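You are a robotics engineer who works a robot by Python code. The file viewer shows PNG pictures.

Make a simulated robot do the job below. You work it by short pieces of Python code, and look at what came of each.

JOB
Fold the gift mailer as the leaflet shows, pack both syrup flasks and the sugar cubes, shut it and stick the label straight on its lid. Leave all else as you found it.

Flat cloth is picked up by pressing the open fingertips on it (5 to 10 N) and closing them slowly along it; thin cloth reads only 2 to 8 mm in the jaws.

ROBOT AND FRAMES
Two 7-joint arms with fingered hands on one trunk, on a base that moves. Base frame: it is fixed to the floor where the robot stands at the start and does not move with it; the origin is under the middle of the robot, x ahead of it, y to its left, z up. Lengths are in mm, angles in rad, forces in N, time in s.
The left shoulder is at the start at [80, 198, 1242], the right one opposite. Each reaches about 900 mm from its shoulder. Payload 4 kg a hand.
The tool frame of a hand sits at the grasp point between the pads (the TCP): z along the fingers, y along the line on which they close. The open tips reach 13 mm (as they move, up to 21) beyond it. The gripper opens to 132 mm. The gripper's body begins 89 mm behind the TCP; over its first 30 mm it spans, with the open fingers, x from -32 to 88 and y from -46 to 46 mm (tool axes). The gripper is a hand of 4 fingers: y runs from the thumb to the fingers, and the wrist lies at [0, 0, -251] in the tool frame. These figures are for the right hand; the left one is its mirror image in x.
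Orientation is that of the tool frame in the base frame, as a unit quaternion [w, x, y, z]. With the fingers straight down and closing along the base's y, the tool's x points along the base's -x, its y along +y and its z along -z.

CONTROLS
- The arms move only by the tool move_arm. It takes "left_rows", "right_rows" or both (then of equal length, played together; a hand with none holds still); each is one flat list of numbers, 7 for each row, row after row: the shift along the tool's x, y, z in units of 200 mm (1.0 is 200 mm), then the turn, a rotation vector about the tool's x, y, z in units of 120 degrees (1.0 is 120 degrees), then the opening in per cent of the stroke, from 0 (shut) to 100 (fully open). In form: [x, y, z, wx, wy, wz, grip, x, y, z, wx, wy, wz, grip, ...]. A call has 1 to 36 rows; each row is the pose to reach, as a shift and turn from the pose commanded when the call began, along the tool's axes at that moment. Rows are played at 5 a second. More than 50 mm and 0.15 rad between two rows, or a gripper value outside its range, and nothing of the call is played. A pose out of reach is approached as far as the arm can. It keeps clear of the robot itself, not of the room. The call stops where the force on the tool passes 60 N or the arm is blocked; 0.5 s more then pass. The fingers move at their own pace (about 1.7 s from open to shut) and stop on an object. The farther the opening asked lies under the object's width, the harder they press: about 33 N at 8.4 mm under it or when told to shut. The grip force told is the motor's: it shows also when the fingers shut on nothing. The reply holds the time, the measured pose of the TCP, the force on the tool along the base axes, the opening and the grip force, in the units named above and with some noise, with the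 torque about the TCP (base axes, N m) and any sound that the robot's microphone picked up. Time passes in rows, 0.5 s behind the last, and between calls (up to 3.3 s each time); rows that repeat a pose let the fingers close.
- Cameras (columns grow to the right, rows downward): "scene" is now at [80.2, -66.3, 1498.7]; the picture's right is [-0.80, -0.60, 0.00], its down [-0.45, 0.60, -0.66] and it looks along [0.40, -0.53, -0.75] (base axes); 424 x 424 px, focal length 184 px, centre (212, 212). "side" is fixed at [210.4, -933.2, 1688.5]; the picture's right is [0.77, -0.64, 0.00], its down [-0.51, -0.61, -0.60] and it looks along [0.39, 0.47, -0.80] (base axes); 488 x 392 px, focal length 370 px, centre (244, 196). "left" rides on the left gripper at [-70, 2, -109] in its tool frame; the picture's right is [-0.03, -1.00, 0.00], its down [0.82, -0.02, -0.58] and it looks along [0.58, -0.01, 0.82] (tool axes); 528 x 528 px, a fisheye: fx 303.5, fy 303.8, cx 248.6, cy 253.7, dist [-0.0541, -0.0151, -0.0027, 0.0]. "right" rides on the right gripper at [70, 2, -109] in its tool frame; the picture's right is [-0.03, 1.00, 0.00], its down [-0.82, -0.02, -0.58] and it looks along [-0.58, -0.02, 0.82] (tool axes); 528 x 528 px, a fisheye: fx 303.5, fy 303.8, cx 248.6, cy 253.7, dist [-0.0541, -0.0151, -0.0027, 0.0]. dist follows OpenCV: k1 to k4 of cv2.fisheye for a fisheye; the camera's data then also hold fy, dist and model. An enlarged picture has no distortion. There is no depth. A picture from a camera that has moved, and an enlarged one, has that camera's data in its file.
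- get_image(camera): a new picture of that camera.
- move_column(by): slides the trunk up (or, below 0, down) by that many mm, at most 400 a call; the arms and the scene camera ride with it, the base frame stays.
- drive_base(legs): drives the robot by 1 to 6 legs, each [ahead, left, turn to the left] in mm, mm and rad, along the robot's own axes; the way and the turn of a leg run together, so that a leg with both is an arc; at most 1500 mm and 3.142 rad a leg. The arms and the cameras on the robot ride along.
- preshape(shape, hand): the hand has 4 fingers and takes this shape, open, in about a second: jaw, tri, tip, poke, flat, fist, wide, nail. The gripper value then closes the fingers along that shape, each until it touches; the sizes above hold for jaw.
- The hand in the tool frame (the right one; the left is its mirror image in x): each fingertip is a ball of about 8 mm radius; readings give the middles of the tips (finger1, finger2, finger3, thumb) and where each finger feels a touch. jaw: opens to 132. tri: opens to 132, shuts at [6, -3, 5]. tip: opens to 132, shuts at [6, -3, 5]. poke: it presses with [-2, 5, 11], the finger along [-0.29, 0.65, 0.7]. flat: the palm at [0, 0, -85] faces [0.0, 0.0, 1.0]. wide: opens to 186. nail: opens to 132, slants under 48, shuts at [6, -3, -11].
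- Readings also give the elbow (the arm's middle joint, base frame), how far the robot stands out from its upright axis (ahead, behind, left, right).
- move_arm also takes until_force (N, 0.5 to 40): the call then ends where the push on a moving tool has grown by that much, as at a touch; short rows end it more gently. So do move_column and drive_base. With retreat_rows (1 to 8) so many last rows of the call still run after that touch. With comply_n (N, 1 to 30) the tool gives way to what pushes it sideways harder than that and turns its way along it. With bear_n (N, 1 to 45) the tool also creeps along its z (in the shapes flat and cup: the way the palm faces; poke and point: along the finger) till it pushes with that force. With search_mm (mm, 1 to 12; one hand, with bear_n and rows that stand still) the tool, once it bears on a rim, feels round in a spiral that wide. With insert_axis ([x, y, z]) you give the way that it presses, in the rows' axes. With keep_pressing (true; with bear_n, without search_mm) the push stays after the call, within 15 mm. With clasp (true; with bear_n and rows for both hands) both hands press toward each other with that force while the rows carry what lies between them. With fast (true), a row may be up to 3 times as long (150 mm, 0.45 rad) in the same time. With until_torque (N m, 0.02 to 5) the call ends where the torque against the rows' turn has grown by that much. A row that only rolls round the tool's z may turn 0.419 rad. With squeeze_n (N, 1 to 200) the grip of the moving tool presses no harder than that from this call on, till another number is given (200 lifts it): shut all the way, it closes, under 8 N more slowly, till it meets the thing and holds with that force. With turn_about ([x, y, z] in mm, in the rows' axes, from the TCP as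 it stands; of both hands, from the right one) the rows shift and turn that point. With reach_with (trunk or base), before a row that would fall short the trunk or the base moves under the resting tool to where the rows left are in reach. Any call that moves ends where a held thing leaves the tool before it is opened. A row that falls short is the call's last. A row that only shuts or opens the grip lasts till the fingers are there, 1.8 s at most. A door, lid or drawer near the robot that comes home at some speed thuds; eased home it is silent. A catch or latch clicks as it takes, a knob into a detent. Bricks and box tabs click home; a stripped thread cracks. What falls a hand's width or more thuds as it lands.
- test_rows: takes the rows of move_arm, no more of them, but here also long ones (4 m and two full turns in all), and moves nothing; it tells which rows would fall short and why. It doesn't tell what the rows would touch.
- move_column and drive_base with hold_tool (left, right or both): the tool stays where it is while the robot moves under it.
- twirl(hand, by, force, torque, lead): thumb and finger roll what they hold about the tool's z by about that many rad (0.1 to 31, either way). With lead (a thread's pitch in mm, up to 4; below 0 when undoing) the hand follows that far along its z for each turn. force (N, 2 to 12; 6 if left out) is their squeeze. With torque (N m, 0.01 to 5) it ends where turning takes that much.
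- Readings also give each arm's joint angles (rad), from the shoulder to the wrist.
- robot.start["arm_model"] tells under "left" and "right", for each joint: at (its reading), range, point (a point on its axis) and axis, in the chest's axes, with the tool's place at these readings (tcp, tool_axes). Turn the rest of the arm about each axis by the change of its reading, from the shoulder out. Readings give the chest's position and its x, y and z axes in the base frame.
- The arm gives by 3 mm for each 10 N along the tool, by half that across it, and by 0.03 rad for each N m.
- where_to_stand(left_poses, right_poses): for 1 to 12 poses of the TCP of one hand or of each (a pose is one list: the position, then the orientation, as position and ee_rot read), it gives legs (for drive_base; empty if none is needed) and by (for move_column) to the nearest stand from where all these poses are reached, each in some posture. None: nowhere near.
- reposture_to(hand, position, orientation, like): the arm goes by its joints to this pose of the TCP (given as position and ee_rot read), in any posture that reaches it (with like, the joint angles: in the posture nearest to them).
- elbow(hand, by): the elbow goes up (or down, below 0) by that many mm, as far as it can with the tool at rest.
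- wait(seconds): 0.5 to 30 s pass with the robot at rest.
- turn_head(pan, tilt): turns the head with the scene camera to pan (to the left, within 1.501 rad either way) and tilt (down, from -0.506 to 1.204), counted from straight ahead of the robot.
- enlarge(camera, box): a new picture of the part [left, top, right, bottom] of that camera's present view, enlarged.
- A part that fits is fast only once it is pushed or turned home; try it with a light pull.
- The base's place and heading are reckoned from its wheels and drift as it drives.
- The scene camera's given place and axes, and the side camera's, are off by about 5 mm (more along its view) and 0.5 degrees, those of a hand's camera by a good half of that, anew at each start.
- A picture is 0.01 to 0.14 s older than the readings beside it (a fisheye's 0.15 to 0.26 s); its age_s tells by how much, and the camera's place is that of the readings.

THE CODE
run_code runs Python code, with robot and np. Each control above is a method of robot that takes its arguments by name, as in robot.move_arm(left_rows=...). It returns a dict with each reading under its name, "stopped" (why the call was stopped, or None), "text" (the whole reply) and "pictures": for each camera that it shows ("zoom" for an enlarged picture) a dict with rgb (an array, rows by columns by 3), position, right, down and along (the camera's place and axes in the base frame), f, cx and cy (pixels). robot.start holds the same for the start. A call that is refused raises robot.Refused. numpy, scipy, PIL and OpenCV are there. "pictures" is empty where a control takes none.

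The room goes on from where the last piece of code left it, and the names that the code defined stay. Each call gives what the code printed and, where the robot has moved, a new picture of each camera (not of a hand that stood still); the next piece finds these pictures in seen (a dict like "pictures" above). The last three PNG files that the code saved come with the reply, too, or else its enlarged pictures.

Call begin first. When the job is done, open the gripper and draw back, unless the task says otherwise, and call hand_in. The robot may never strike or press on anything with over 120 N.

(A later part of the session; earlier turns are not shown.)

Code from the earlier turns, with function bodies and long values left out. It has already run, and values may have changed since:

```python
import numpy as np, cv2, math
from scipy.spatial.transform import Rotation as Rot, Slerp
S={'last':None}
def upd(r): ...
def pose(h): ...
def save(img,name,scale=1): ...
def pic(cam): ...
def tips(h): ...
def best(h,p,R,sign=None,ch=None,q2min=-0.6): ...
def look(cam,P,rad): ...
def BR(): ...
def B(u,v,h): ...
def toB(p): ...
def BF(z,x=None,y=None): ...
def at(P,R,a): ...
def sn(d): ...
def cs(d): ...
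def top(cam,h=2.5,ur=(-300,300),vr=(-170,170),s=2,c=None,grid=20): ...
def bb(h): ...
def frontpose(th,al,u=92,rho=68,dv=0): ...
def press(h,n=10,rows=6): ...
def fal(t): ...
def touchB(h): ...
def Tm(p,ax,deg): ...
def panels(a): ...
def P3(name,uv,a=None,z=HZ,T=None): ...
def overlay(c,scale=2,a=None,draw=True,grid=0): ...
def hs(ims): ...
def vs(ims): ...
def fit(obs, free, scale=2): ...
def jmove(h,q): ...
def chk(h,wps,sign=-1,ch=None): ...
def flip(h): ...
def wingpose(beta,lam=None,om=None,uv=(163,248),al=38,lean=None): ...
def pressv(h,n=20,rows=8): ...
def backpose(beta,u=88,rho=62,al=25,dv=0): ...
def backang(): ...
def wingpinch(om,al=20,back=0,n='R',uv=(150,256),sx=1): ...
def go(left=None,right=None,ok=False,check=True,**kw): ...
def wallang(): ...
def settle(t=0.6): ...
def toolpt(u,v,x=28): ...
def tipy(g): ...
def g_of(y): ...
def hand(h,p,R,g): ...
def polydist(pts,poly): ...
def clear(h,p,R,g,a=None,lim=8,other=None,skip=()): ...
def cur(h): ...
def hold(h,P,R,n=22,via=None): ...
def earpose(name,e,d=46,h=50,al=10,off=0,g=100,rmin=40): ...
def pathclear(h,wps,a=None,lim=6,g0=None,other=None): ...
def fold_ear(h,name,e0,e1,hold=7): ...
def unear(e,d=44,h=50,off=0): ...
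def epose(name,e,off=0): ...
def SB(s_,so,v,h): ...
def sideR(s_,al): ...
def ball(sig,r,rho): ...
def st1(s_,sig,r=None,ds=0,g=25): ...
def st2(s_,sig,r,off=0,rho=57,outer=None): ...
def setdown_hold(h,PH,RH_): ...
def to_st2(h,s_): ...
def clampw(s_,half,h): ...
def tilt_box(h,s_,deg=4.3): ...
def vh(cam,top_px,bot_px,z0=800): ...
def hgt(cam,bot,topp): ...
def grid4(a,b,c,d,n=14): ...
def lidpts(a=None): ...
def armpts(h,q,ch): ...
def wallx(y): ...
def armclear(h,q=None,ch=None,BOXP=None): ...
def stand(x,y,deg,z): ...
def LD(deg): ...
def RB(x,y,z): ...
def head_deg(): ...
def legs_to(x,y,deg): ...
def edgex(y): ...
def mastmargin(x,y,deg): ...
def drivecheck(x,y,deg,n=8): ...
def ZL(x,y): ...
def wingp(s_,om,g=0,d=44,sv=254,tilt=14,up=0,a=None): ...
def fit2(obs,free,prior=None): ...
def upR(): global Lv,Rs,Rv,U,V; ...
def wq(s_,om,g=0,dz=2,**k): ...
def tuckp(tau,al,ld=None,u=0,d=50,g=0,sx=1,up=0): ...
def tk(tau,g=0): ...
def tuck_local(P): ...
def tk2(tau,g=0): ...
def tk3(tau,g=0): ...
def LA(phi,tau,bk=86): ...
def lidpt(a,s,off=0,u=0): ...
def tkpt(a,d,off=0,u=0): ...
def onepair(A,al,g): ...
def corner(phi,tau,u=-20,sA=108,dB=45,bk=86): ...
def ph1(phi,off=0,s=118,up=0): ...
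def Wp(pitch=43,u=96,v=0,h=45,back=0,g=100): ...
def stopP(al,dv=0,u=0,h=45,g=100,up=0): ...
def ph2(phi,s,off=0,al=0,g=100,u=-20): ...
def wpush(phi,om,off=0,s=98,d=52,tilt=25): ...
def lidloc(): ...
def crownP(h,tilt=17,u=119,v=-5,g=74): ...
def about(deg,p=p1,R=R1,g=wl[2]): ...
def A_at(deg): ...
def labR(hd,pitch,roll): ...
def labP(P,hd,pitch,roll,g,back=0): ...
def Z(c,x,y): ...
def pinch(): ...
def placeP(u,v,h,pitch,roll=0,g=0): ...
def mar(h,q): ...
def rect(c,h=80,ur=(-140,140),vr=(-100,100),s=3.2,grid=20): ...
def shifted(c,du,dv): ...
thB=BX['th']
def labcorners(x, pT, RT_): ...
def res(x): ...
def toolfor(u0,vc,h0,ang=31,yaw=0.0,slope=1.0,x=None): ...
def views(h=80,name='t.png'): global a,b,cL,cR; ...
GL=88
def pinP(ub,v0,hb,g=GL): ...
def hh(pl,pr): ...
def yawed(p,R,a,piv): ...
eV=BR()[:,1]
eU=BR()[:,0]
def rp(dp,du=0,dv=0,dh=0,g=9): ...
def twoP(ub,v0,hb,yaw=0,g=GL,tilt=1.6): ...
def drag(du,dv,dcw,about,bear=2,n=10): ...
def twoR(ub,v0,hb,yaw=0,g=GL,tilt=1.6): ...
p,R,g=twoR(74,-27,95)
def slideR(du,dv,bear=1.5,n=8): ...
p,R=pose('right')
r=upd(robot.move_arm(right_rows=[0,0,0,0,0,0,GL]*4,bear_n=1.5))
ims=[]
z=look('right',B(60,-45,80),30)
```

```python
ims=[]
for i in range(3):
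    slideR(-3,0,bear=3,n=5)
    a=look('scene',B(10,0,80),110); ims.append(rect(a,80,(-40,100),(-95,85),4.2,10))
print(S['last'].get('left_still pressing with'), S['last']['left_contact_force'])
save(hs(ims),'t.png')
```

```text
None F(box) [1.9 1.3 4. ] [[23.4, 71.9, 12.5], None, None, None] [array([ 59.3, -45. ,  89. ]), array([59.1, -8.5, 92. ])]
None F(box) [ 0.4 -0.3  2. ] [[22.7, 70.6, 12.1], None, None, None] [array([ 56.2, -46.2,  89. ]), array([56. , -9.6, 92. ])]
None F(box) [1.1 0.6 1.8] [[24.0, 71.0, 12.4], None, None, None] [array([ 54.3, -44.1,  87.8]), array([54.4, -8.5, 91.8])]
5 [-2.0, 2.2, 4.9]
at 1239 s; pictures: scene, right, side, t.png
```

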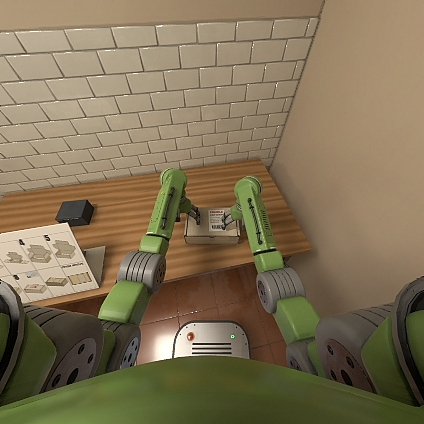

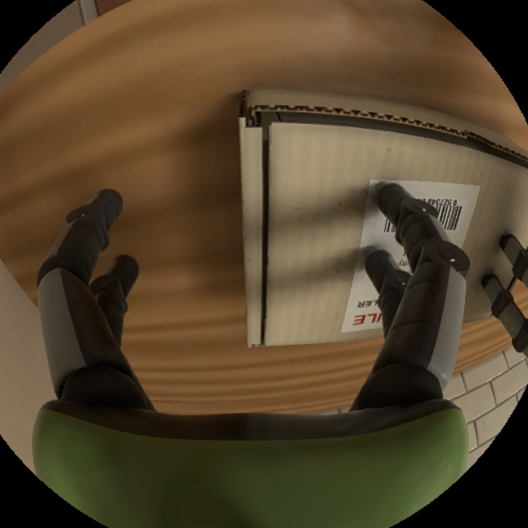

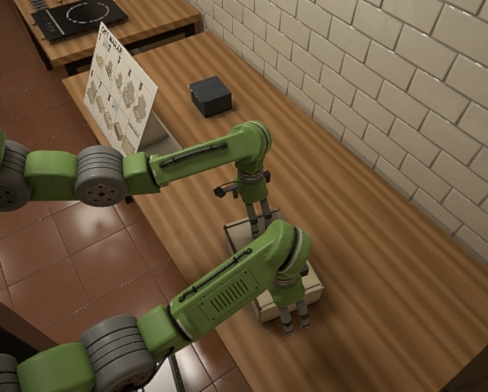

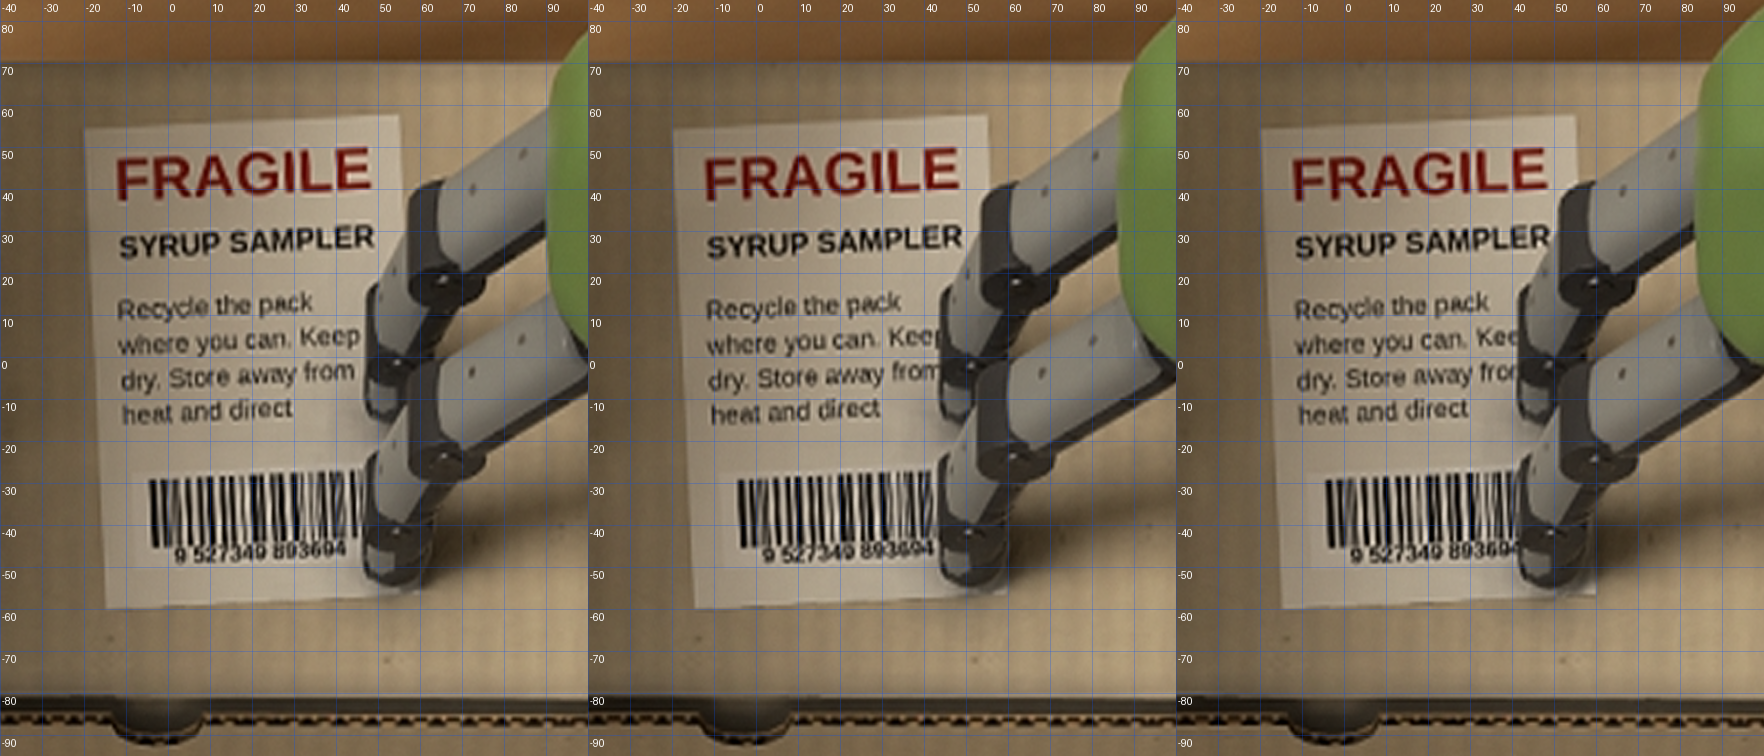

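```python
p,R=pose('right')
r=upd(robot.move_arm(left_rows=[0,0,0,0,0,0,GL]*5,bear_n=9,keep_pressing=True)); print(r['left_mean force'])
r=go(right=[(p+[0,0,12],R,GL,2),twoR(54,95,104,tilt=3.5)+(10,),twoR(54,95,98,tilt=3.5)+(3,)])
r=go(right=[twoR(54,95,h,tilt=3.5)+(2,) for h in (96,94.5,93.5,92.5,91.5,90.5,89.5,88.5,87.5)],until_force=1.2)
r=upd(robot.move_arm(right_rows=[0,0,0,0,0,0,GL]*4,bear_n=2)); print(r['right_mean force'],r.get('right_touch'))
for t in tips('right')[:2]: print(np.round(toB(t),1))
p,R=pose('right'); print([np.round(toB(p+R@np.array(t)),1) for t in (r.get('right_touch') or []) if t])
a=look('scene',B(10,0,80),110); z=look('right',B(50,68,81),35)
save(hs([rect(a,80,(-40,100),(-95,85),4.2,10),cv2.resize(z['rgb'],(756,756))]),'t.png')
```

```text
[-1.41, 2.56, 7.96]
t=1243.6 stopped=None
 right p=[ 594.1 -789.   900.7] z=[ 0.06 -0.02 -1.  ] y=[ 0.3   0.95 -0.  ] F=[-1.  -0.3  0.9] T=[-0.01 -0.02  0.01] w=116.4 g=0.1
  > left_touch: [[-19.4, 71.0, 12.9], [17.6, 70.8, 13.5], -, -]
  > right joints allow a turn about the tool's z of: [3.84, -2.269]
  > stops so far: 2
t=1246.6 stopped=stopped in row 13 (right hand): the force on the tool changed by as much as was asked; the commanded pose now lies on the row's line, as far along as the tool got
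 right p=[ 595.7 -789.8  898.8] z=[ 0.05 -0.01 -1.  ] y=[0.3  0.95 0.  ] F=[-0.1 -0.7  0.2] T=[ 0.   -0.02 -0.02] w=117.2 g=0.1
  > left_touch: [[-17.8, 71.2, 13.2], [19.4, 69.6, 11.9], -, -]
  > right_touch: [[23.5, 71.8, 12.7], -, -, -]
  > right joints allow a turn about the tool's z of: [3.84, -2.269]
  > stops so far: 2
  > stopped in row 13 (right hand): the force on the tool changed by as much as was asked; the commanded pose now lies on the row's line, as far along as the tool got
[0.64, -0.67, 1.6] [[23.0, 72.4, 11.7], None, None, None]
[53.2 78.7 91.8]
[ 54.1 115.   94.3]
[array([47.5, 74.2, 85.2])]
at 1248 s; pictures: scene, right, side, t.png
```

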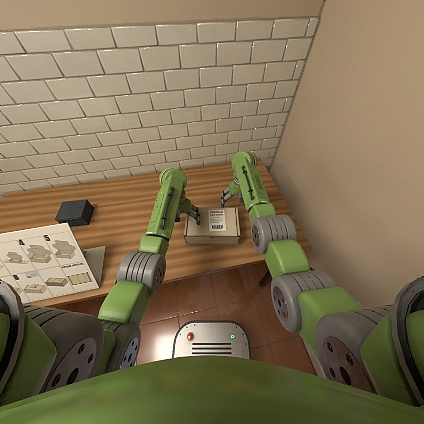

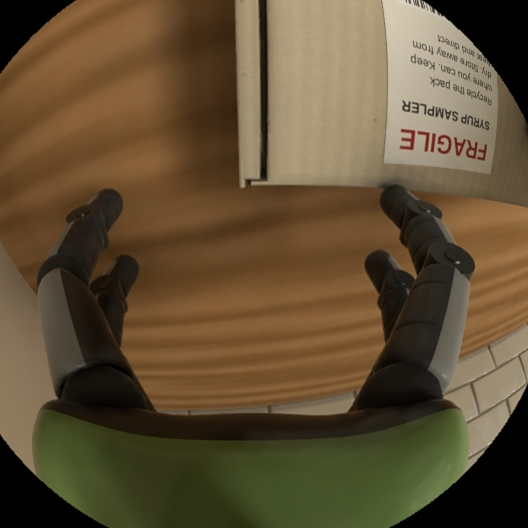

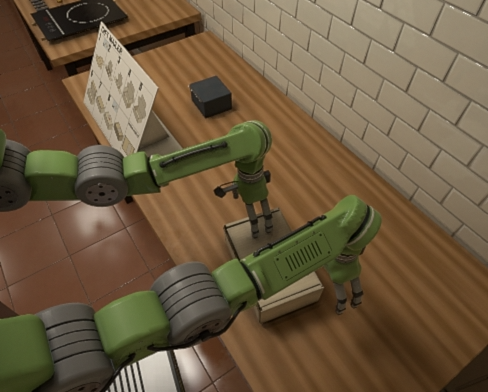

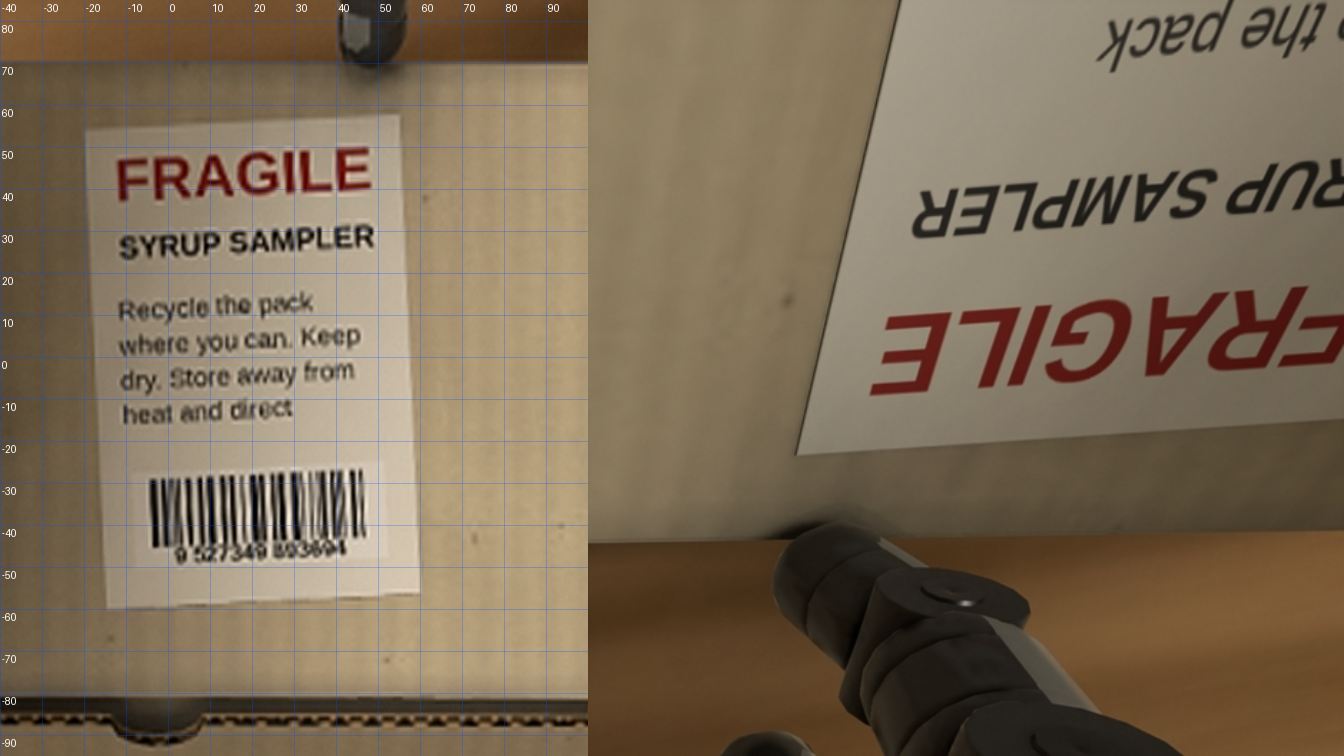

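```python
ims=[]
for dv in (-7,-3,-3,-3,-3):
    slideR(0,dv,bear=2.5,n=8)
    a=look('scene',B(10,0,80),110); ims.append(rect(a,80,(-30,80),(-95,85),3.4,10))
save(hs(ims),'t.png')
z=look('right',B(50,62,81),35); save(z['rgb'],'z.png',1.3)
```

```text
None F(box) [-1.1  1.3  1.5] [[23.4, 70.7, 11.7], None, None, None] [array([52.8, 71.5, 91.2]), array([ 53.7, 107.8,  93.7])]
None F(box) [-0.   2.1  3.3] [[23.1, 70.8, 12.9], None, None, None] [array([54.9, 69.5, 92.2]), array([ 55.4, 105.3,  94.7])]
None F(box) [0.5 2.9 2.2] [[22.6, 71.6, 12.9], None, None, None] [array([53.7, 66.2, 92.2]), array([ 54.2, 102.1,  94.9])]
None F(box) [0.2 5.2 1.2] [[23.0, 71.0, 13.4], None, None, None] [array([54.2, 65.7, 90.1]), array([ 54.6, 102. ,  92.8])]
None F(box) [1.6 5.4 2.6] [[22.0, 71.6, 11.8], None, None, None] [array([55.1, 62.4, 91. ]), array([55.5, 98.7, 93.8])]
at 1258 s; pictures: scene, right, side, t.png, z.png
```

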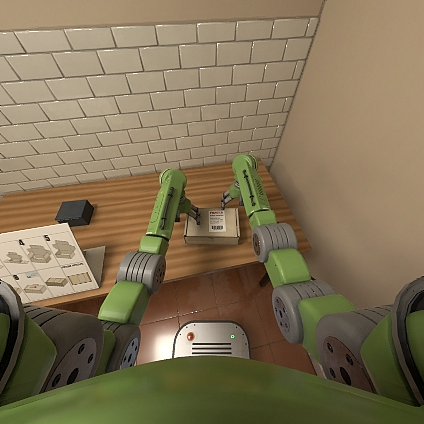

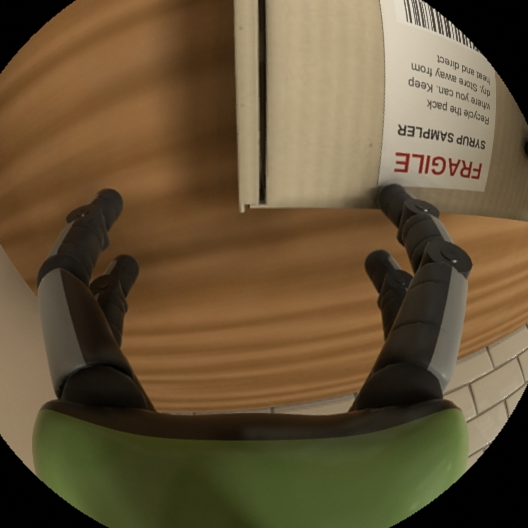

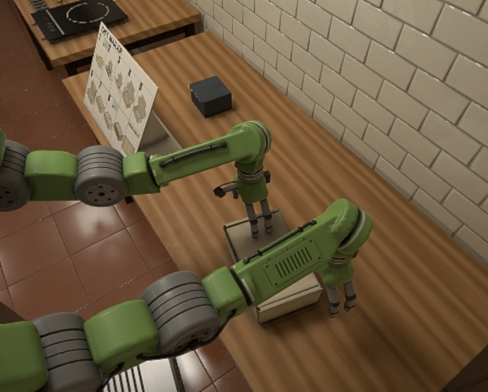

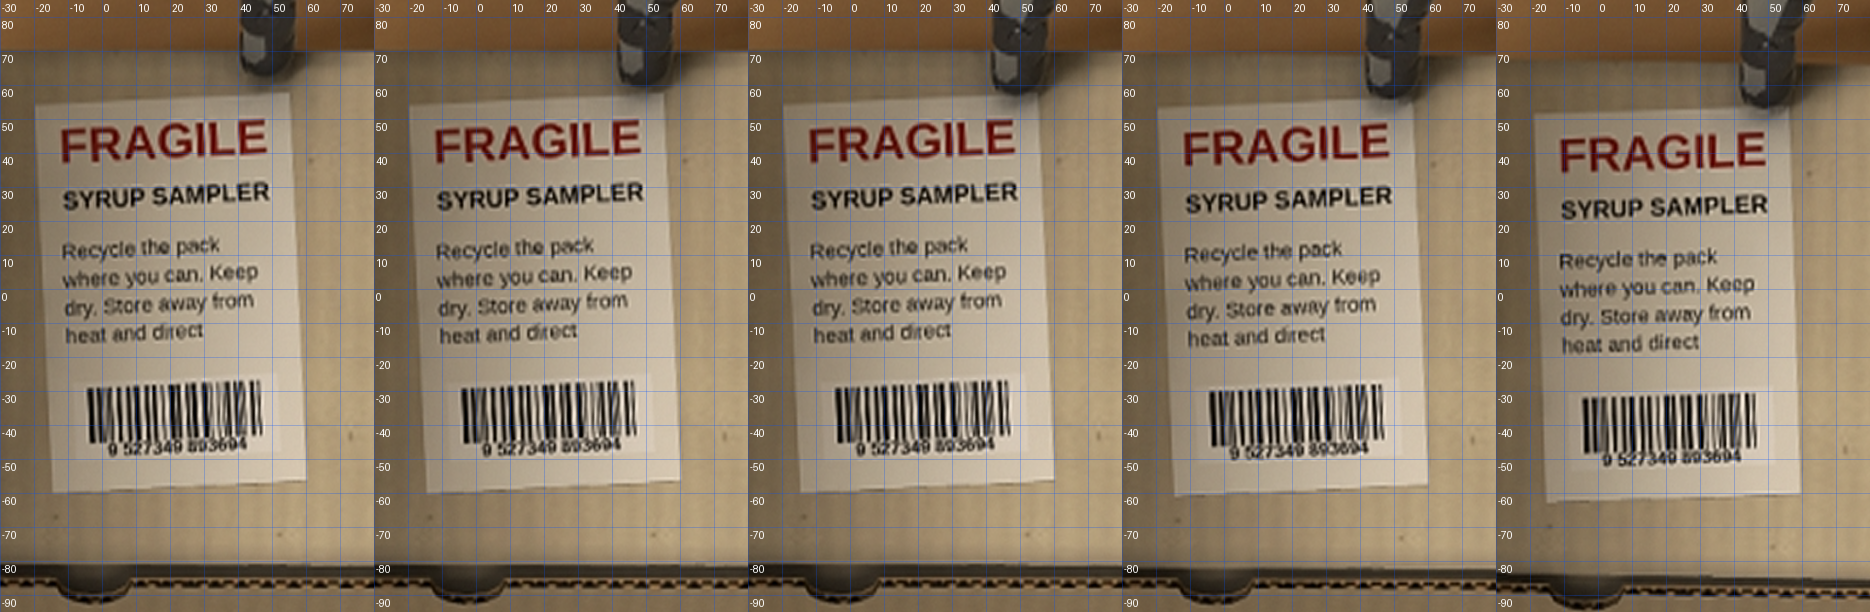

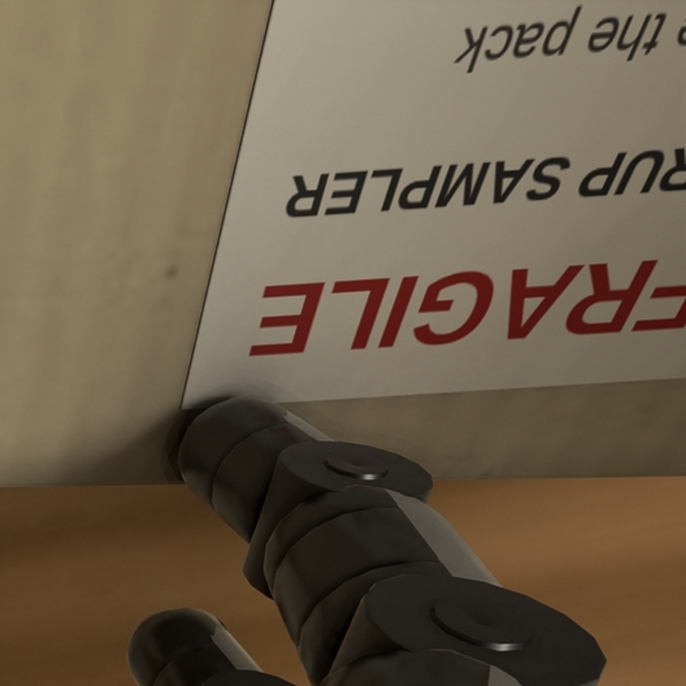

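```python
p,R=pose('right'); pl,Rl_=pose('left')
r=go(right=[(p+eV*3+[0,0,2],R,GL,2),(p+eV*3+[0,0,20],R,GL,2)])
r=go(left=[(pl+[0,0,15],Rl_,GL,3),(B(-200,-10,175),LD(thB),50,7)],right=[twoR(75,60,140)+(4,),(B(170,-10,175),twoR(0,0,0,tilt=0)[1],50,6)])
settle(0.6)
a=look('scene',B(0,0,85),140); im=rect(a,80,(-135,135),(-100,90),6,10); save(im,'t.png')
```

```text
t=1259.4 stopped=None
 right p=[ 580.9 -783.3  913.3] z=[ 0.05 -0.02 -1.  ] y=[0.3  0.95 0.  ] F=[-0.3 -0.3 -0.3] T=[0.01 0.02 0.  ] w=117.0 g=0.1
  > left_touch: [[-19.1, 71.3, 12.5], [17.0, 70.8, 13.1], -, -]
  > right joints allow a turn about the tool's z of: [3.84, -2.269]
  > stops so far: 2
t=1261.9 stopped=None
 left p=[ 589.8 -452.5  974.8] z=[ 0.01  0.02 -1.  ] y=[-0.3  -0.95 -0.02] F=[ 0.4 -0.9 -0.2] T=[ 0.07 -0.01  0.01] w=66.2 g=0.0
 right p=[ 480.1 -806.3  975.8] z=[ 0.  0. -1.] y=[0.3  0.95 0.  ] F=[-0.8  0.1  0.3] T=[0.01 0.04 0.01] w=66.1 g=0.1
  > left joints allow a turn about the tool's z of: [2.618, -3.84]
  > right joints allow a turn about the tool's z of: [3.665, -2.793]
  > stops so far: 2
at 1262 s; pictures: scene, right, left, side, t.png
```

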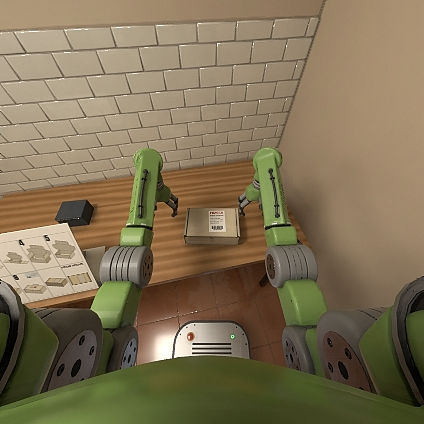

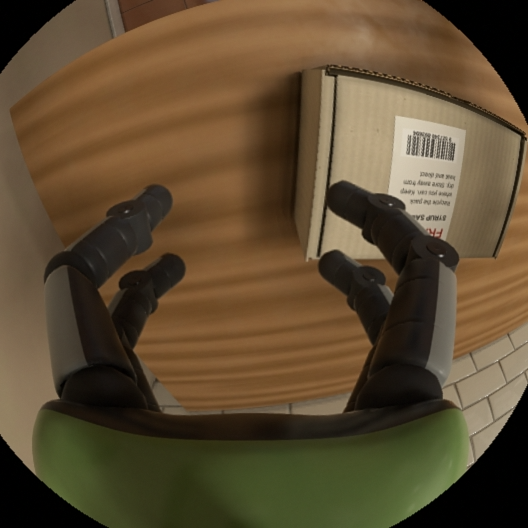

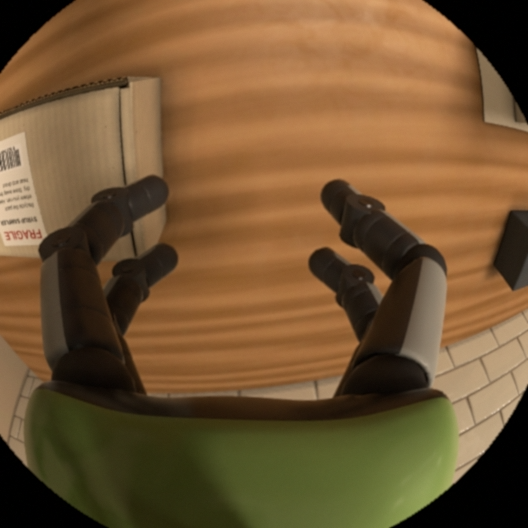

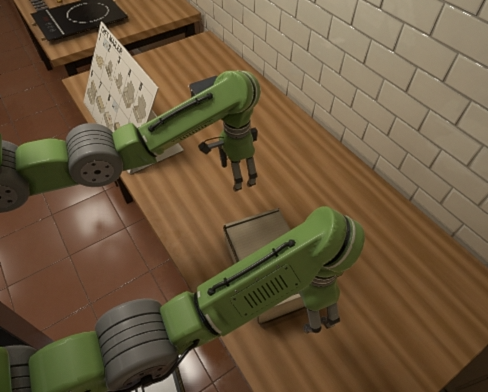

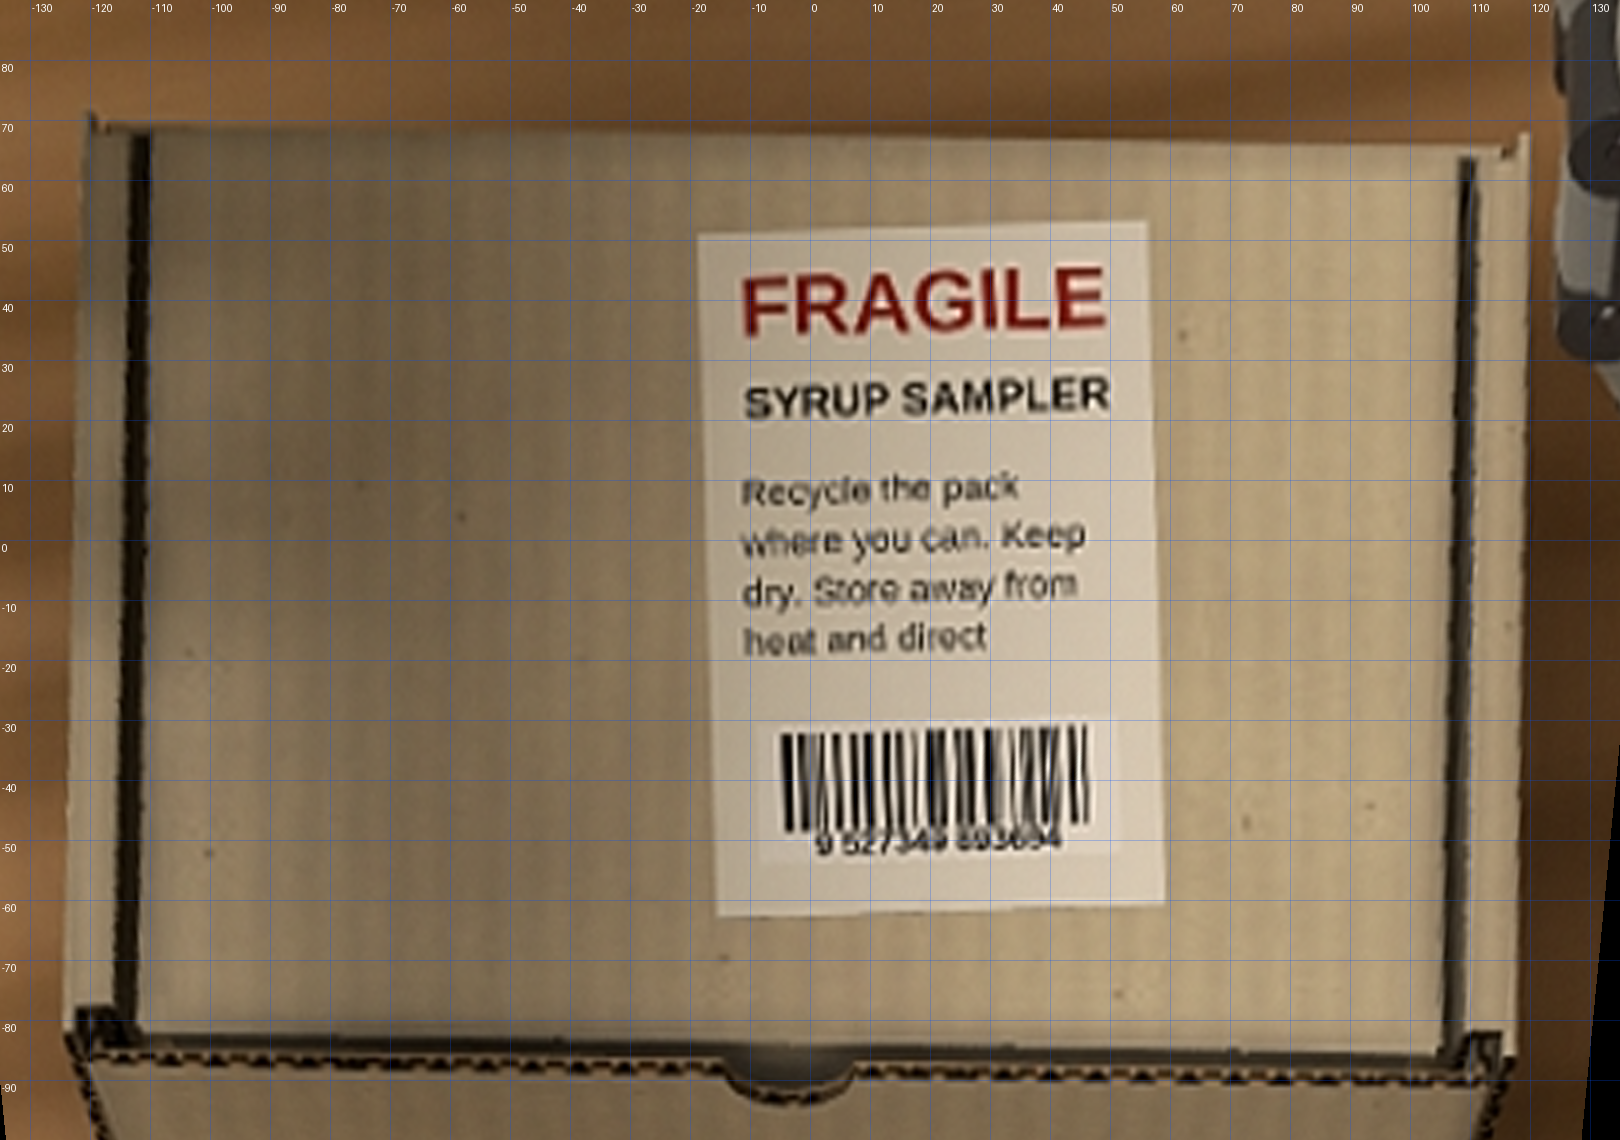

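```python
def padP(u,v,h,g):
    R=twoR(0,0,0,yaw=1.6,tilt=1.7)[1]; return (B(u,v,h)-R@np.array([0,0,5.]),R,g)
r=go(right=[padP(24,2.5,150,10),padP(24,2.5,100,3)],step=12)
for (u,v,g) in [(24,2.5,3),(25,-24,26),(23,29,26),(24,2.5,26),(25,-24,3),(23,29,3)]:
    go(right=[padP(u,v,100,g)+(4,)],quiet=True)
    go(right=[padP(u,v,h,g)+(1,) for h in (97,94,92,90,88,86)],until_force=2,quiet=True)
    r=upd(robot.move_arm(right_rows=[0,0,0,0,0,0,g]*12,bear_n=12))
    print((u,v,g),r['stopped'],r['right_mean force'],r['right_contact_force'],[t is not None for t in (r.get('right_touch') or [])],np.round(toB(pose('right')[0]),1), r.get('sound') or r.get('sounds'))
    p,R=pose('right'); go(right=[(p+[0,0,12],R,g,3)],quiet=True)
r=go(right=[padP(40,0,140,30),(B(170,-10,175),twoR(0,0,0,tilt=0)[1],50)],step=15)
settle(1.0)
a=look('scene',B(0,0,85),140); im=rect(a,80,(-135,135),(-100,90),5,10); save(im,'t.png')
```

```text
t=1266.6 stopped=None
 right p=[ 533.6 -670.   904.9] z=[ 0.02 -0.01 -1.  ] y=[ 0.28  0.96 -0.  ] F=[ 0.1  0.1 -1.1] T=[ 0.   -0.02 -0.02] w=3.9 g=0.0
  > right joints allow a turn about the tool's z of: [3.665, -2.618]
  > stops so far: 2
t=1269.0 stopped=stopped in row 5 (right hand): the force on the tool changed by as much as was asked; the commanded pose now lies on the row's line, as far along as the tool got
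 right p=[ 536.8 -670.   896.5] z=[ 0.03 -0.01 -1.  ] y=[0.28 0.96 0.  ] F=[-0.3  0.3  0. ] T=[-0.01  0.03 -0.04] w=4.3 g=0.1
  > right joints allow a turn about the tool's z of: [3.665, -2.618]
  > stops so far: 2
  > stopped in row 5 (right hand): the force on the tool changed by as much as was asked; the commanded pose now lies on the row's line, as far along as the tool got
(24, 2.5, 3) None [-2.94, -0.03, 11.77] [-3.7, -1.3, 12.3] [True, True, False, True] [24.4  3.5 96.1] None
t=1275.3 stopped=stopped in row 6 (right hand): the force on the tool changed by as much as was asked; the commanded pose now lies on the row's line, as far along as the tool got
 right p=[ 511.1 -662.1  897. ] z=[ 0.03 -0.01 -1.  ] y=[ 0.28  0.96 -0.01] F=[1.1 0.3 1.3] T=[-0.01 -0.02 -0.04] w=33.9 g=0.1
  > right_touch: [-, [-20.5, 24.0, 15.5], -, -]
  > right joints allow a turn about the tool's z of: [3.665, -2.793]
  > stops so far: 2
  > stopped in row 6 (right hand): the force on the tool changed by as much as was asked; the commanded pose now lies on the row's line, as far along as the tool got
(25, -24, 26) None [-3.07, 0.35, 11.51] [-1.1, 0.0, 12.0] [True, True, True, False] [ 24.5 -23.   96.7] None
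t=1281.8 stopped=stopped in row 5 (right hand): the force on the tool changed by as much as was asked; the commanded pose now lies on the row's line, as far along as the tool got
 right p=[ 561.9 -677.7  896.6] z=[ 0.03 -0.   -1.  ] y=[0.28 0.96 0.  ] F=[0.6 0.4 0.7] T=[ 0.02 -0.04  0.01] w=34.7 g=0.1
  > right joints allow a turn about the tool's z of: [3.665, -2.618]
  > stops so far: 2
  > stopped in row 5 (right hand): the force on the tool changed by as much as was asked; the commanded pose now lies on the row's line, as far along as the tool got
(23, 29, 26) None [-3.06, 0.27, 11.13] [-3.1, -0.2, 11.7] [True, True, True, True] [22.8 30.3 98.9] None
t=1288.8 stopped=stopped in row 5 (right hand): the force on the tool changed by as much as was asked; the commanded pose now lies on the row's line, as far along as the tool got
 right p=[ 535.5 -671.2  897.7] z=[ 0.03 -0.01 -1.  ] y=[0.28 0.96 0.  ] F=[0.1 0.2 0.5] T=[-0.01  0.03  0.01] w=35.2 g=0.0
  > right joints allow a turn about the tool's z of: [3.665, -2.618]
  > stops so far: 2
  > stopped in row 5 (right hand): the force on the tool changed by as much as was asked; the commanded pose now lies on the row's line, as far along as the tool got
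(24, 2.5, 26) None [-2.75, 0.72, 11.19] [-2.6, 0.6, 12.7] [True, False, True, True] [24.5  4.4 97.1] None
t=1295.5 stopped=stopped in row 6 (right hand): the force on the tool changed by as much as was asked; the commanded pose now lies on the row's line, as far along as the tool got
 right p=[ 509.6 -660.2  896.4] z=[ 0.03 -0.01 -1.  ] y=[0.28 0.96 0.  ] F=[-0.3  1.   1.2] T=[-0.01 -0.02  0.01] w=4.5 g=0.0
  > right joints allow a turn about the tool's z of: [3.665, -2.618]
  > stops so far: 2
  > stopped in row 6 (right hand): the force on the tool changed by as much as was asked; the commanded pose now lies on the row's line, as far along as the tool got
(25, -24, 3) None [-3.55, -0.9, 11.56] [-3.9, -0.3, 10.9] [True, True, True, True] [ 23.  -25.5  96.2] None
t=1302.2 stopped=stopped in row 5 (right hand): the force on the tool changed by as much as was asked; the commanded pose now lies on the row's line, as far along as the tool got
 right p=[ 562.1 -678.5  897. ] z=[ 0.04 -0.01 -1.  ] y=[0.28 0.96 0.  ] F=[0.  0.4 1. ] T=[-0.02  0.01 -0.03] w=5.0 g=0.0
  > right joints allow a turn about the tool's z of: [3.665, -2.443]
  > stops so far: 2
  > stopped in row 5 (right hand): the force on the tool changed by as much as was asked; the commanded pose now lies on the row's line, as far along as the tool got
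(23, 29, 3) None [-2.75, 0.01, 11.09] [-1.8, 0.2, 11.7] [True, False, False, True] [23.9 30.5 98.5] None
t=1309.0 stopped=None
 right p=[ 479.8 -805.5  974.4] z=[ 0.    0.01 -1.  ] y=[0.31 0.95 0.01] F=[-0.2  0.1 -0.2] T=[ 0.01 -0.01  0.01] w=65.2 g=0.1
  > right joints allow a turn about the tool's z of: [3.665, -2.793]
  > stops so far: 2
at 1310 s; pictures: scene, side, t.png
```

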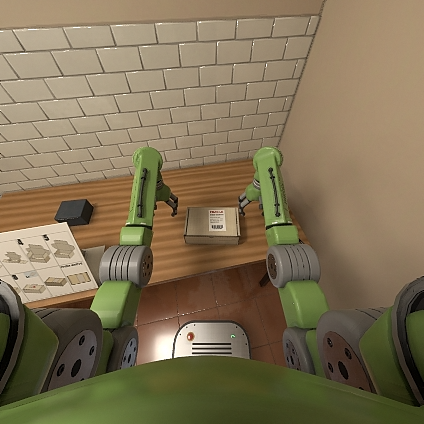

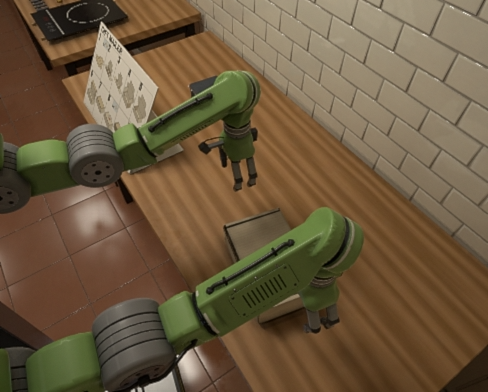

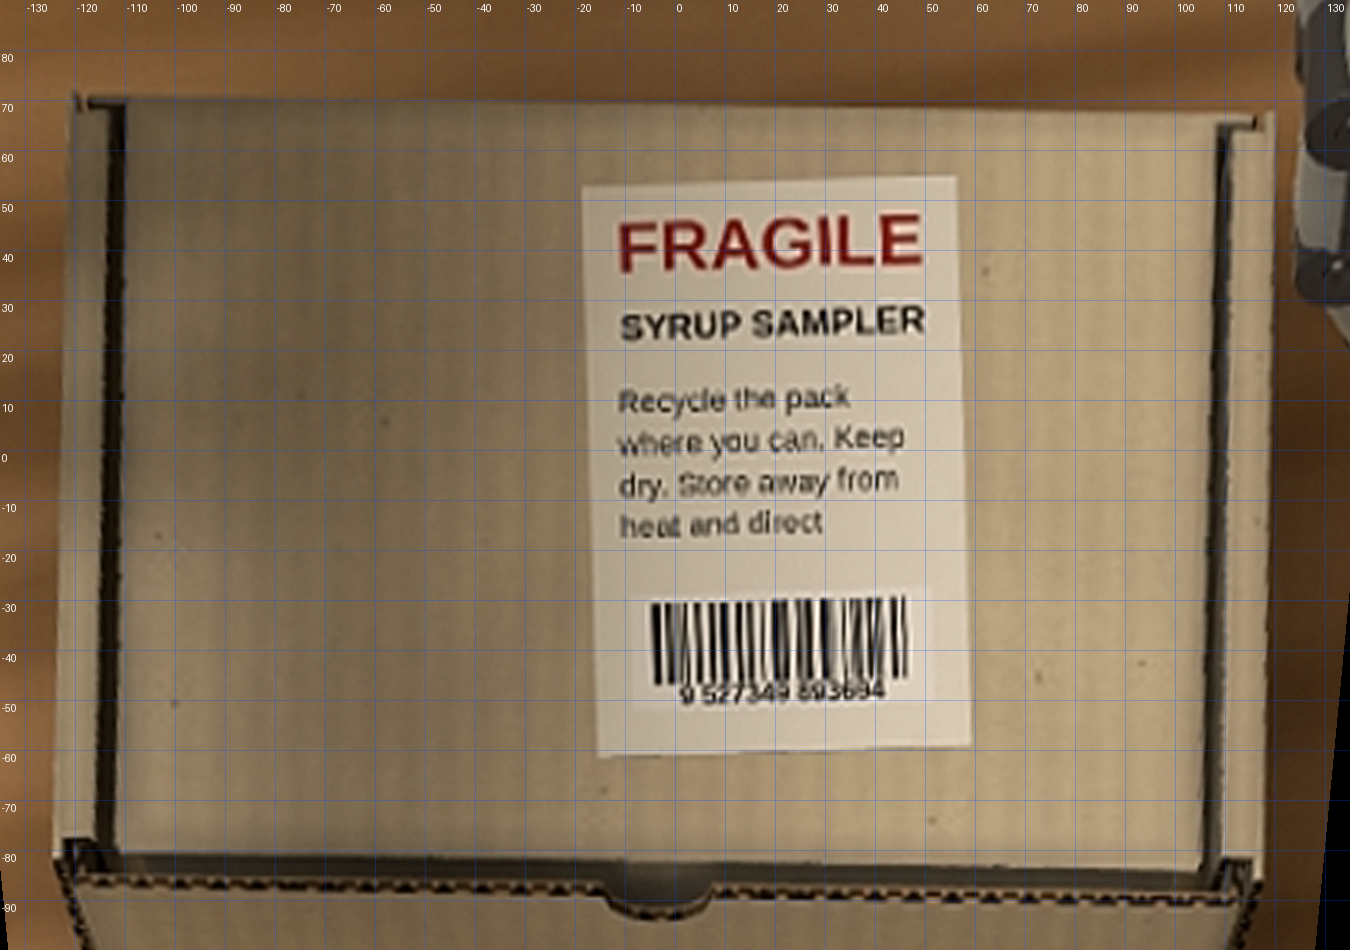

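```python
r=go(left=[(B(-200,-50,185),LD(thB),100)],right=[(B(215,-50,185),twoR(0,0,0,tilt=0)[1],100)],step=12)
r=upd(robot.move_column(by=70)); print(r['stopped'])
r=upd(robot.drive_base(legs=[[-70,0,0]])); print(r['stopped'],r['robot x, y, heading'])
settle(10)
print(toB(pose('left')[0]),toB(pose('right')[0]),armclear('left'),armclear('right'))
s0=robot.start['pictures']['side']['rgb']; s1=pic('side')['rgb']
save(hs([s0,s1]),'cmp.png',2)
a=look('scene',B(0,0,50),160); b=look('side',B(0,0,50),170); save(hs([a['rgb'],b['rgb']]),'a.png',2)
lf=look('scene',np.array([500,-20,900.]),190); save(lf['rgb'],'lf.png',2.5)
```

```text
t=1311.6 stopped=None
 left p=[ 552.5 -439.9  984.9] z=[ 0.  0. -1.] y=[-0.3  -0.95 -0.  ] F=[ 1.  -0.5  0. ] T=[ 0.01 -0.03  0.02] w=131.2 g=0.0
 right p=[ 428.2 -836.3  983.6] z=[-0. -0. -1.] y=[ 0.3   0.95 -0.  ] F=[-1.4  0.  -0.2] T=[ 0.03 -0.01 -0.02] w=131.1 g=0.0
  > left joints allow a turn about the tool's z of: [2.618, -3.665]
  > right joints allow a turn about the tool's z of: [3.665, -2.618]
  > stops so far: 2
None
None [-64.3, -453.7, -0.308]
[-198.53 -122.17  254.8 ] [ 216.04 -119.19  254.2 ] {'leaf': (255, 6), 'box': (242, 6), 'wall': (506, 4), 'rwall': 670} {'leaf': (659, 6), 'box': (243, 6), 'wall': (590, 4), 'rwall': 276}
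at 1325 s; pictures: scene, right, left, side, cmp.png, a.png, lf.png
```

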